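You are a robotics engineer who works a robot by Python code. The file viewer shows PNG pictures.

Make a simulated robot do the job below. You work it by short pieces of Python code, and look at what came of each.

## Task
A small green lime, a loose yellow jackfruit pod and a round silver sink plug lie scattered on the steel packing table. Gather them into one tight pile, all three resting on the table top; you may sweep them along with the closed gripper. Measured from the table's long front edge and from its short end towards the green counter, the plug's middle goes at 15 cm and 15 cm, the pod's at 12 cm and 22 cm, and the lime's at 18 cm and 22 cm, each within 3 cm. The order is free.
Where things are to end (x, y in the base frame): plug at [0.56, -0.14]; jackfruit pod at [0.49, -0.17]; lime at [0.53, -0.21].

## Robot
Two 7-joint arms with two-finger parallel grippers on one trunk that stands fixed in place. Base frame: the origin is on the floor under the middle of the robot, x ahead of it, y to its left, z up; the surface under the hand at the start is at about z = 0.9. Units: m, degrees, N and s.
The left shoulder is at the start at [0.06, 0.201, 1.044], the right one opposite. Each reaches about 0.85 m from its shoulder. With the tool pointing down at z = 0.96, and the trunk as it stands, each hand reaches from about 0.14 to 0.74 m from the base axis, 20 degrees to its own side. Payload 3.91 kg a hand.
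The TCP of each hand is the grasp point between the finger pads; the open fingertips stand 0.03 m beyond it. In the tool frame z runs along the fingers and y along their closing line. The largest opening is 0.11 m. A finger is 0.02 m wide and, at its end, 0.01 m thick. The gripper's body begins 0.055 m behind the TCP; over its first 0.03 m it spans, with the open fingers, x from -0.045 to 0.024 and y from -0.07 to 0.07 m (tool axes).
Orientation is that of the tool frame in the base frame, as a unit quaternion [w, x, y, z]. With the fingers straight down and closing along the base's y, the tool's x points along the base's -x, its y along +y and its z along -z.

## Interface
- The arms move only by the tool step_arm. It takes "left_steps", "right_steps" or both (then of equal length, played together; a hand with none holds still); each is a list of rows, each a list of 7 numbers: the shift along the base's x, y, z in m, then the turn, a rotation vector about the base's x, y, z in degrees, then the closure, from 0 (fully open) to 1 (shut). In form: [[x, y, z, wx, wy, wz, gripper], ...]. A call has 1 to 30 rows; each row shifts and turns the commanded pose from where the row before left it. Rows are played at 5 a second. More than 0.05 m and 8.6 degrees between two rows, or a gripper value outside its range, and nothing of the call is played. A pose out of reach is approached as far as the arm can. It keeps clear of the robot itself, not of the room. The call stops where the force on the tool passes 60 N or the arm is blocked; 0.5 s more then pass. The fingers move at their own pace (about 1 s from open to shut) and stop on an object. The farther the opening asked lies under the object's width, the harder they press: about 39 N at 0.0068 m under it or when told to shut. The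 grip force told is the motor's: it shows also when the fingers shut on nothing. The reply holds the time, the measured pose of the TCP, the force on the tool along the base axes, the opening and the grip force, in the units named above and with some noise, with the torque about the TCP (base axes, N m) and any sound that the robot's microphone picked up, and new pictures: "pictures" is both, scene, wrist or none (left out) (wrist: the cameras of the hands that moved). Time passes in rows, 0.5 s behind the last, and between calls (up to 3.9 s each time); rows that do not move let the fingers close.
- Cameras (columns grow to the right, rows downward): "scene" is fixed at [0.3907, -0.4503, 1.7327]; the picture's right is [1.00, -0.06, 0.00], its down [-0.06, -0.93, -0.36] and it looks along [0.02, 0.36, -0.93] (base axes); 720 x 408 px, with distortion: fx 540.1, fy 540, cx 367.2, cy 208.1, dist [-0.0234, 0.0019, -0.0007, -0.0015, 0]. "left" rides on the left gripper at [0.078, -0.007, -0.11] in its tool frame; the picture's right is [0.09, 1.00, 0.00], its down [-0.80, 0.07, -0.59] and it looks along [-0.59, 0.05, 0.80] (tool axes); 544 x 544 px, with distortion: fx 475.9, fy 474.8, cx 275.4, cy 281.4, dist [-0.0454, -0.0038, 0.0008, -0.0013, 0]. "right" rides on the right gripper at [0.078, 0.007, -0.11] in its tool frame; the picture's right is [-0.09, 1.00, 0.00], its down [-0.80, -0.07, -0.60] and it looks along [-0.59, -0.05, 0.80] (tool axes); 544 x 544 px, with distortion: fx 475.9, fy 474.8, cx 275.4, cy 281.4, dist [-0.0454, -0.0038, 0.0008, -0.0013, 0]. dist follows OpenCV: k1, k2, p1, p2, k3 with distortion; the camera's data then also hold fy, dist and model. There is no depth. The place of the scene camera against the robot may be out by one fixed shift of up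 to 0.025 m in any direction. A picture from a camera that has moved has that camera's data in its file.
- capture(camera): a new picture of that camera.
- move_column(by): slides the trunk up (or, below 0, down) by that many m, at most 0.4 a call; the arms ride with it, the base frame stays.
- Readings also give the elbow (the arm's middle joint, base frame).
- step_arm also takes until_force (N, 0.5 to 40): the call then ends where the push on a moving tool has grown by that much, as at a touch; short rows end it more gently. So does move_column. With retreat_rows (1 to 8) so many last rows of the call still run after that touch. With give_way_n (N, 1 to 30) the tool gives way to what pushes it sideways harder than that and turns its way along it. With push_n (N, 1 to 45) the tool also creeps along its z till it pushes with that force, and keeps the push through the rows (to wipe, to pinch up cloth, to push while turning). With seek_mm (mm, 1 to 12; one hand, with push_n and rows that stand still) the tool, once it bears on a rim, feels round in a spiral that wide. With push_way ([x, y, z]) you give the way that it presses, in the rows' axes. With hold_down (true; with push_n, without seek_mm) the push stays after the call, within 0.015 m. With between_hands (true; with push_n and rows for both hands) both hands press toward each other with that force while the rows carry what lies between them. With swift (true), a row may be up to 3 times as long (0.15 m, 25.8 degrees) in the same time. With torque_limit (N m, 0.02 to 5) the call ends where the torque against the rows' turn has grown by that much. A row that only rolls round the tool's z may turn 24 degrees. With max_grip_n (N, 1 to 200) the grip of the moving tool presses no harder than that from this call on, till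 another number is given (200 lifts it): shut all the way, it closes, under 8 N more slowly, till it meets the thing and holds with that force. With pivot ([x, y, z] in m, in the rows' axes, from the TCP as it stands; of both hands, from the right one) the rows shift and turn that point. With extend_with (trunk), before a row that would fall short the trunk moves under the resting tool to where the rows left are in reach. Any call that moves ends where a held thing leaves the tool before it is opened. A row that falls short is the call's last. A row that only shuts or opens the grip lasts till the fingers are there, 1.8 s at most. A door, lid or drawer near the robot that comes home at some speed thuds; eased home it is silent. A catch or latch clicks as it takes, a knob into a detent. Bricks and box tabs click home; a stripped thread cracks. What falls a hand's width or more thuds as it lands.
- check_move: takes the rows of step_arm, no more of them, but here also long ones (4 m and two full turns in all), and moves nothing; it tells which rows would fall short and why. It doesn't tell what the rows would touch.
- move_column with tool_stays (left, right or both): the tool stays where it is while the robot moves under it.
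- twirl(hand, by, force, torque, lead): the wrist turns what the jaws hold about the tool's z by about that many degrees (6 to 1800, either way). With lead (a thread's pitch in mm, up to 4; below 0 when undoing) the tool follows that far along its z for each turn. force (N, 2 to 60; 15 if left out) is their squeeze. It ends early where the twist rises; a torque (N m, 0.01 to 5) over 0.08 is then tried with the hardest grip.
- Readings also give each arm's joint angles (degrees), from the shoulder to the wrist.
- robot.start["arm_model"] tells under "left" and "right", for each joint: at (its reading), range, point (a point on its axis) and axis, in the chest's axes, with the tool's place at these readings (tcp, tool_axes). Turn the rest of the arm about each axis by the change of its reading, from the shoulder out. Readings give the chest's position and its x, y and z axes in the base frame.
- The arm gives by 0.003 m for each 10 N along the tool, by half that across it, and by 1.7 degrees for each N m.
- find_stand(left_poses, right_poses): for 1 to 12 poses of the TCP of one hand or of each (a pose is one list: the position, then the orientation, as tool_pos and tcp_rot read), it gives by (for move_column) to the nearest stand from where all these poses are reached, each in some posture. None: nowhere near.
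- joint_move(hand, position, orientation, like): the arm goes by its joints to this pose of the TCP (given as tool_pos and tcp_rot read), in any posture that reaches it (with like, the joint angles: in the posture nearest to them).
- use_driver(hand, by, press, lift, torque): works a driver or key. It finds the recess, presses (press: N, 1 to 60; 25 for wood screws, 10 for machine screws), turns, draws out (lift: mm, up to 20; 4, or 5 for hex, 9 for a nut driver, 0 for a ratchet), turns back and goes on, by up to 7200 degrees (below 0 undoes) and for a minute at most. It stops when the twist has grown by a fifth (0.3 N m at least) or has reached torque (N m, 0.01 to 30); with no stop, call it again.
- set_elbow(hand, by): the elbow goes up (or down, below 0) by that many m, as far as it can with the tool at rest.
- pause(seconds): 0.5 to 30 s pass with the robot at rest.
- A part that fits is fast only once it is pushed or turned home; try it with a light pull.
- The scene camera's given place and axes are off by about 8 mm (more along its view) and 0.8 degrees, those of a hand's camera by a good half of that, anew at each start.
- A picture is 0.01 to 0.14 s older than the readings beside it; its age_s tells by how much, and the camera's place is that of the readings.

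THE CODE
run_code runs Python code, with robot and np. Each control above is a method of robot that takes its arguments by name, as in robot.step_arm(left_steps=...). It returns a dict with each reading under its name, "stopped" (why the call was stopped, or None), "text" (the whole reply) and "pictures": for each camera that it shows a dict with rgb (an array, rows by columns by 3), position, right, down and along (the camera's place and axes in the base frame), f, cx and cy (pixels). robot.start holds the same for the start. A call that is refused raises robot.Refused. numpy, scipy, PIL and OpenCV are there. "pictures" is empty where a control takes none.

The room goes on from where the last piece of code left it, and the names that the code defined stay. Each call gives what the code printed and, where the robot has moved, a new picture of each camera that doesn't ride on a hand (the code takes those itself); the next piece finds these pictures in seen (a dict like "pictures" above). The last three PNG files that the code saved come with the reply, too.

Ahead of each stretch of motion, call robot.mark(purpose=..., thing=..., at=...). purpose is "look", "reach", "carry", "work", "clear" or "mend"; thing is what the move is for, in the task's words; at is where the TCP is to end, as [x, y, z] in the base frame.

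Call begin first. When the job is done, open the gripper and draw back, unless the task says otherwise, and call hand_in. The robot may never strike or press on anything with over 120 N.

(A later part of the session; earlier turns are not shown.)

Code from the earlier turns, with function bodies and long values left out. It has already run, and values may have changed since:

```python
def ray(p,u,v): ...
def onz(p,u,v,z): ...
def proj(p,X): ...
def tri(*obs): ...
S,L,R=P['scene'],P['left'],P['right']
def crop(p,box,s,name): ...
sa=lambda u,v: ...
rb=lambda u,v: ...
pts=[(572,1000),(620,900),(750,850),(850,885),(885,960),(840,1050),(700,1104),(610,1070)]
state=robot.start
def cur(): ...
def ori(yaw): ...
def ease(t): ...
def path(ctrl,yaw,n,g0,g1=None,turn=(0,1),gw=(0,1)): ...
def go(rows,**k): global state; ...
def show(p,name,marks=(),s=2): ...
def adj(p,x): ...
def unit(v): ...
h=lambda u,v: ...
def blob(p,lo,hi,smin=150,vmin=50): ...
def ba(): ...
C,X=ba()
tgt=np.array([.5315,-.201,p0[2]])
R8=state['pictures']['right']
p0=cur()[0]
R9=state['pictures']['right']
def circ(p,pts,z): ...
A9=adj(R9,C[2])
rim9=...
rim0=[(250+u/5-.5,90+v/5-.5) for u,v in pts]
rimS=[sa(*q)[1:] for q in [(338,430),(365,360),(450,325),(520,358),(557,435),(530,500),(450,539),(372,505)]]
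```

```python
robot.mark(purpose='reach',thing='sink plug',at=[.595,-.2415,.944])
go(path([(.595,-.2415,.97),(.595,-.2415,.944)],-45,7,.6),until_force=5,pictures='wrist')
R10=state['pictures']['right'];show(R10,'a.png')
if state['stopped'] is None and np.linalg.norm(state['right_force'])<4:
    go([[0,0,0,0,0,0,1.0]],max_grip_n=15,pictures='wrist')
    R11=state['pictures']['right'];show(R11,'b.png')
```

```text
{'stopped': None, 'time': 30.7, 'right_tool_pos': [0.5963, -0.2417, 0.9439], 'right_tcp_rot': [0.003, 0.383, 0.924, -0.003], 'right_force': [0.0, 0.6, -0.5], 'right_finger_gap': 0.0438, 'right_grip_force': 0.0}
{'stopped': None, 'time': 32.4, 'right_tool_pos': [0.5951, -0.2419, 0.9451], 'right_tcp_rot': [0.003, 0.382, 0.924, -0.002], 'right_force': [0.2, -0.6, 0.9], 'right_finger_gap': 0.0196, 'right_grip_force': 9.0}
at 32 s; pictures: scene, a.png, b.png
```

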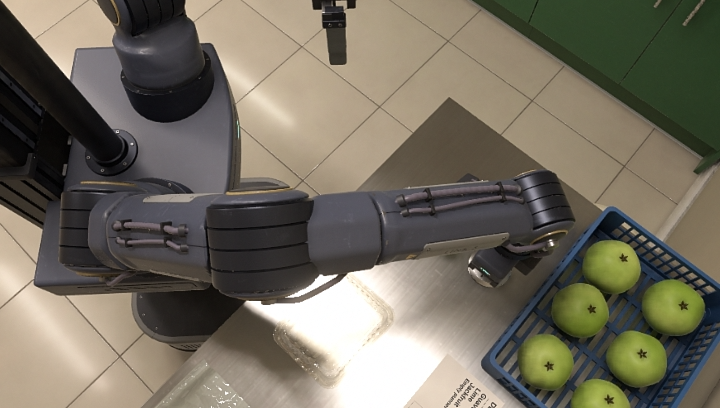

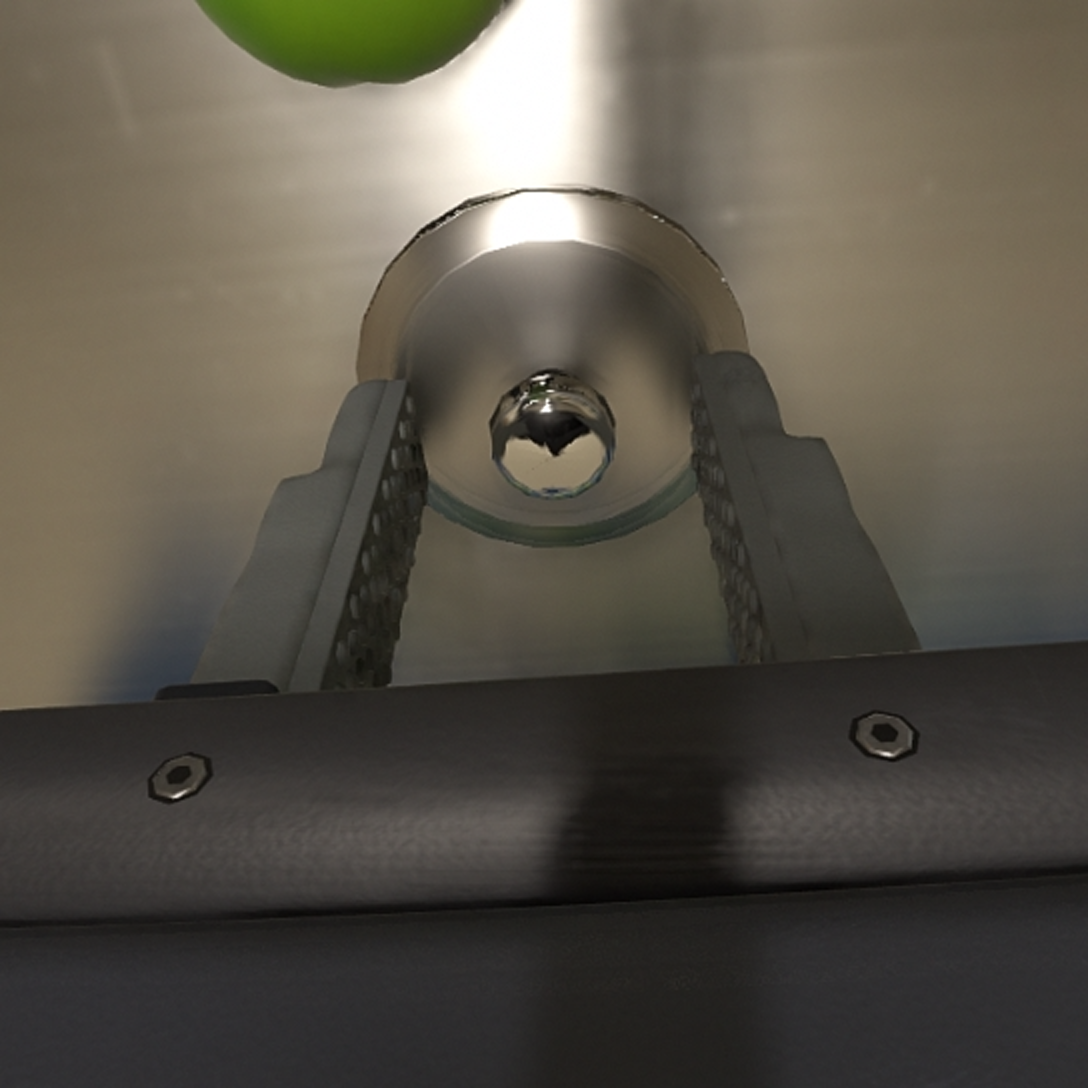

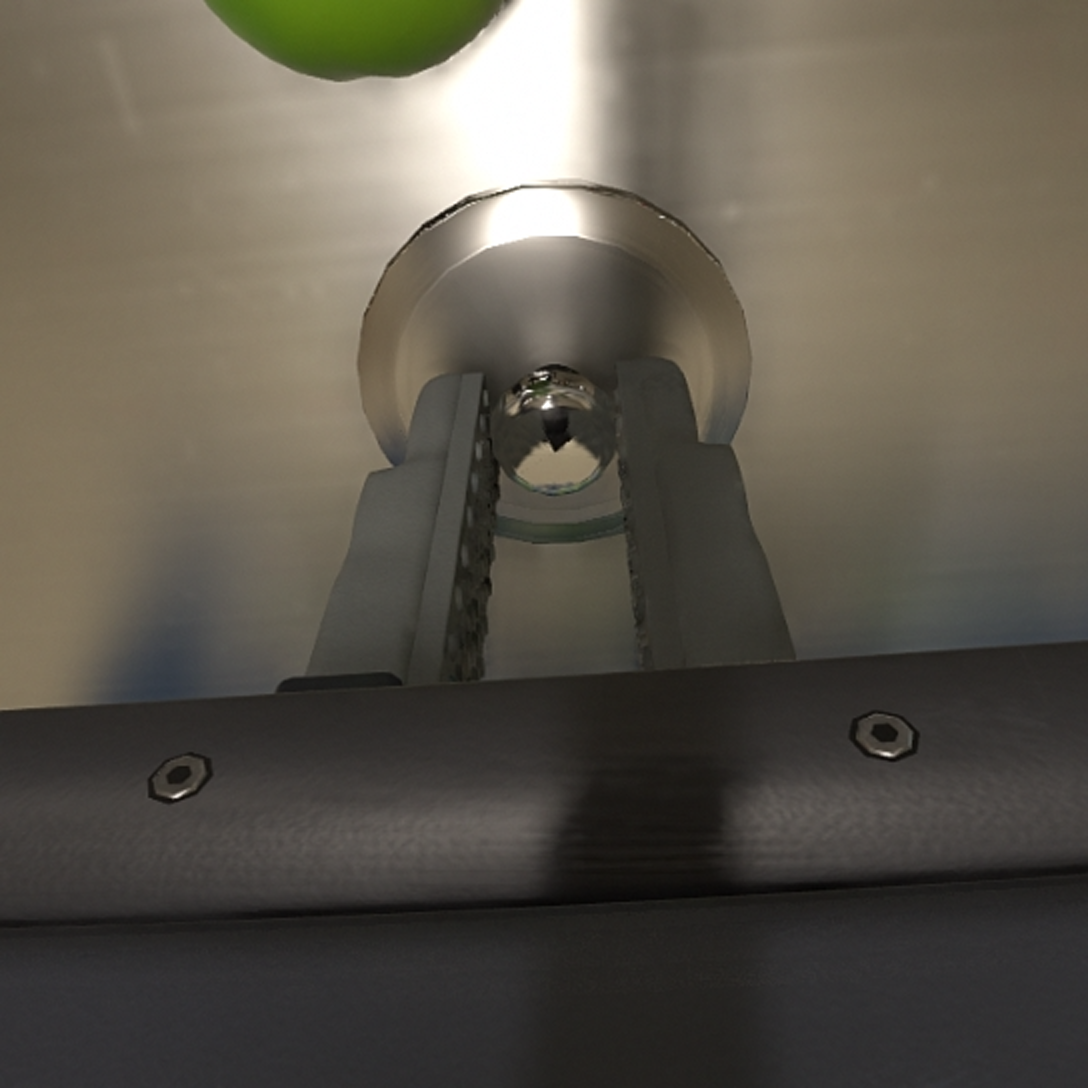

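```python
p0=cur()[0]
tgt=np.array([.557,-.142,p0[2]-.0005])
rows=path([p0+[0,0,.022],(.603,-.16,p0[2]+.025),tgt+[0,0,.022],tgt],None,13,1.0)
Q=p0+np.cumsum(np.array(rows)[:,:3],0);d=np.linalg.norm(Q[:,:2]-[.53,-.2],axis=1);print(d.round(3))
assert d.min()>.062
robot.mark(purpose='carry',thing='sink plug',at=list(map(float,tgt)))
go(rows,pictures='wrist')
R12=state['pictures']['right'];show(R12,'a.png')
```

```text
[0.077 0.076 0.073 0.07  0.069 0.071 0.073 0.073 0.068 0.065 0.064 0.064
 0.064]
{'stopped': None, 'time': 35.4, 'right_tool_pos': [0.5566, -0.1405, 0.9444], 'right_tcp_rot': [0.002, 0.382, 0.924, -0.002], 'right_force': [-1.1, -0.2, 3.0], 'right_finger_gap': 0.0191, 'right_grip_force': 14.8}
at 35 s; pictures: scene, a.png
```

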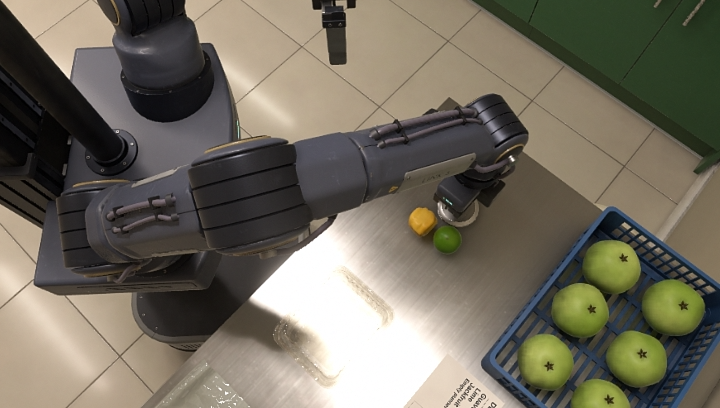

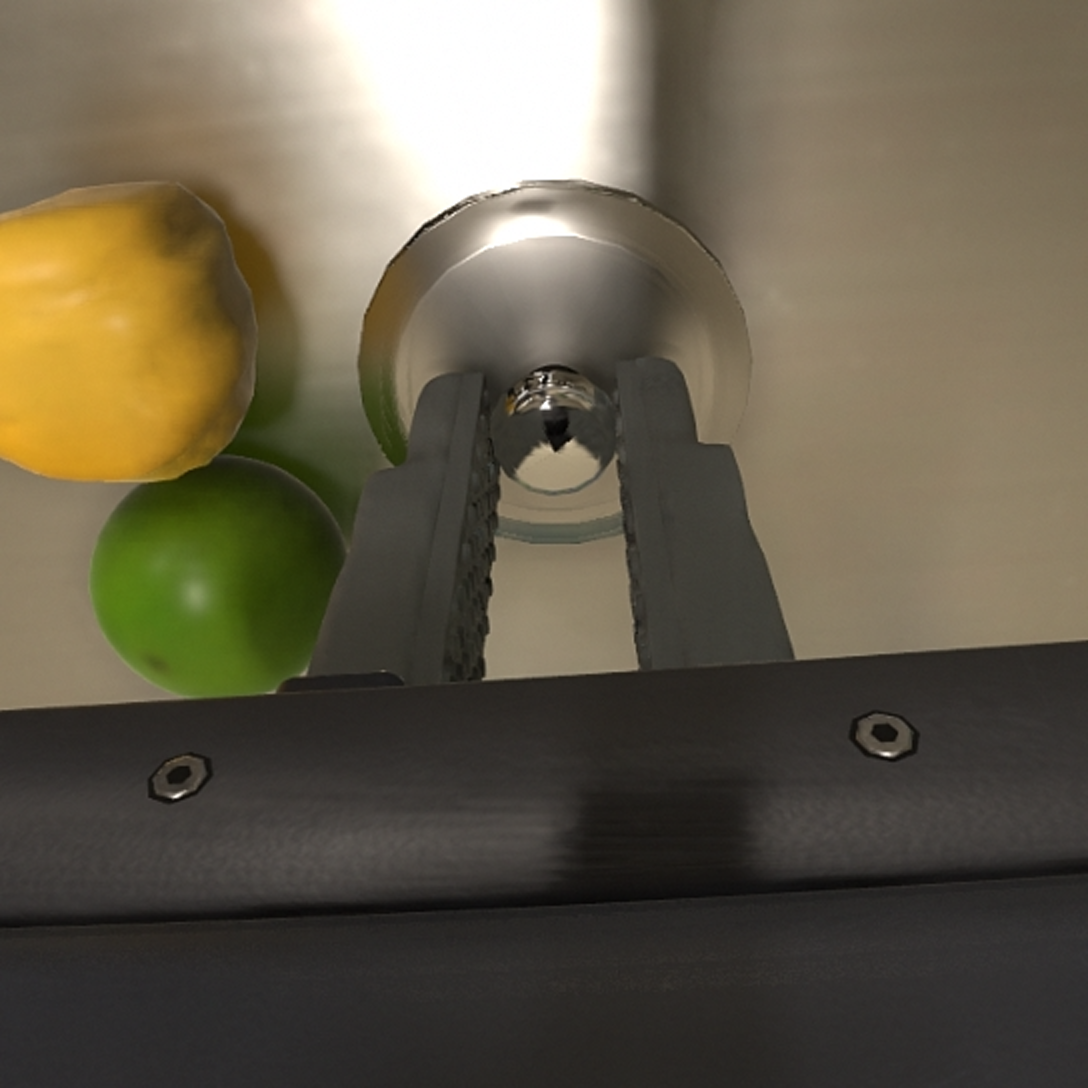

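```python
robot.mark(purpose='clear',thing='sink plug',at=[.553,-.15,1.10])
go([[0,0,0,0,0,0,.66]])
p0=cur()[0]
go(path([(p0[0],p0[1],1.04),(.553,-.15,1.10)],None,10,.66,0,gw=(.5,.9)),pictures='wrist')
R13=state['pictures']['right'];show(R13,'a.png')
```

```text
{'stopped': None, 'time': 36.2, 'right_tool_pos': [0.5567, -0.1418, 0.9431], 'right_tcp_rot': [0.001, 0.382, 0.924, -0.003], 'right_force': [0.1, 0.5, 0.4], 'right_finger_gap': 0.0369, 'right_grip_force': 0.0}
{'stopped': None, 'time': 38.6, 'right_tool_pos': [0.5539, -0.1499, 1.1009], 'right_tcp_rot': [0.002, 0.382, 0.924, -0.001], 'right_force': [0.4, 0.5, -0.6], 'right_finger_gap': 0.1101, 'right_grip_force': 0.1}
at 39 s; pictures: scene, a.png
```

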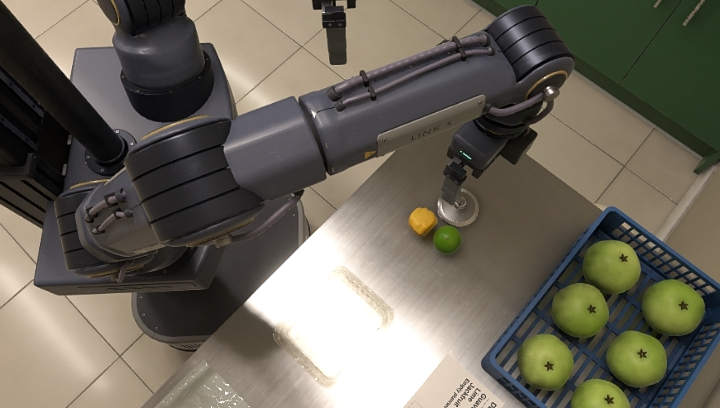

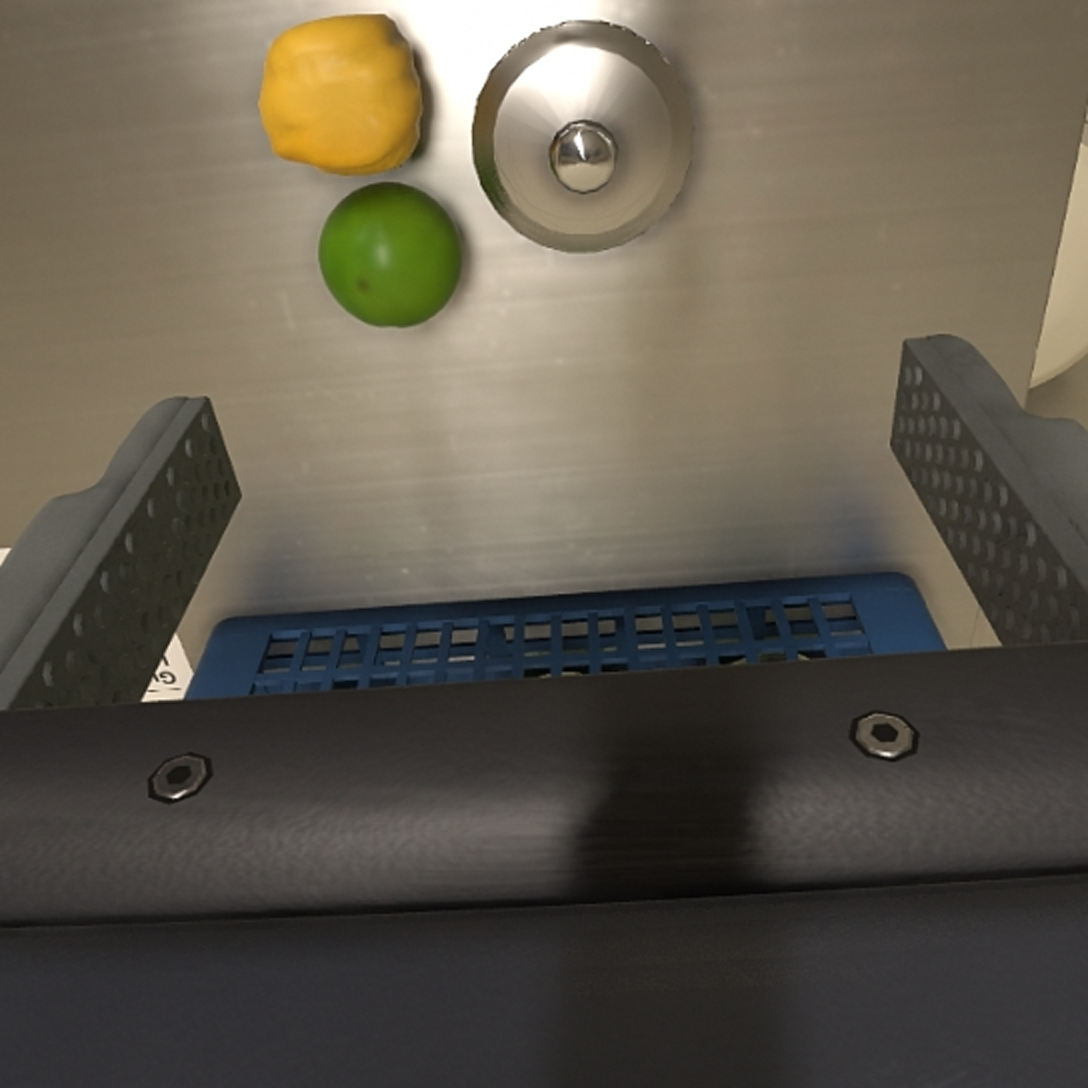

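```python
A=adj(R13,C[2]);SA=adj(S,C[0]);SF=seen['scene']
c=onz(SA,448.7,96.7,.899);e1=unit(onz(SA,343,201,.899)-c);e2=unit(onz(SA,602,210,.899)-c)
fin={'plug':(onz(A,*h(583,157),.922),onz(SA,459,206.5,.902),(.56,-.14)),
'pod':(onz(A,*h(341,95),.915),onz(SA,*blob(SF,12,28),.915),(.49,-.17)),
'lime':(onz(A,*h(390,254),.92),onz(SA,446.5,239,.92),(.53,-.21))}
for n,(a,b,t) in fin.items():
    d=(a-c)[:2];cr=lambda e:abs(e[0]*d[1]-e[1]*d[0])
    print(n,a[:2].round(3),b[:2].round(3),'off',round(np.linalg.norm(a[:2]-t),4),'front',round(cr(e1),3),'end',round(cr(e2),3))
```

```text
plug [ 0.554 -0.139] [ 0.56  -0.138] off 0.0063 front 0.143 end 0.159
pod [ 0.49  -0.171] [ 0.496 -0.165] off 0.0013 front 0.122 end 0.227
lime [ 0.527 -0.199] [ 0.531 -0.198] off 0.0114 front 0.167 end 0.22
at 39 s; pictures: none, as the robot has not moved
```

Request:
hand_in()

```text
Handed in.
```

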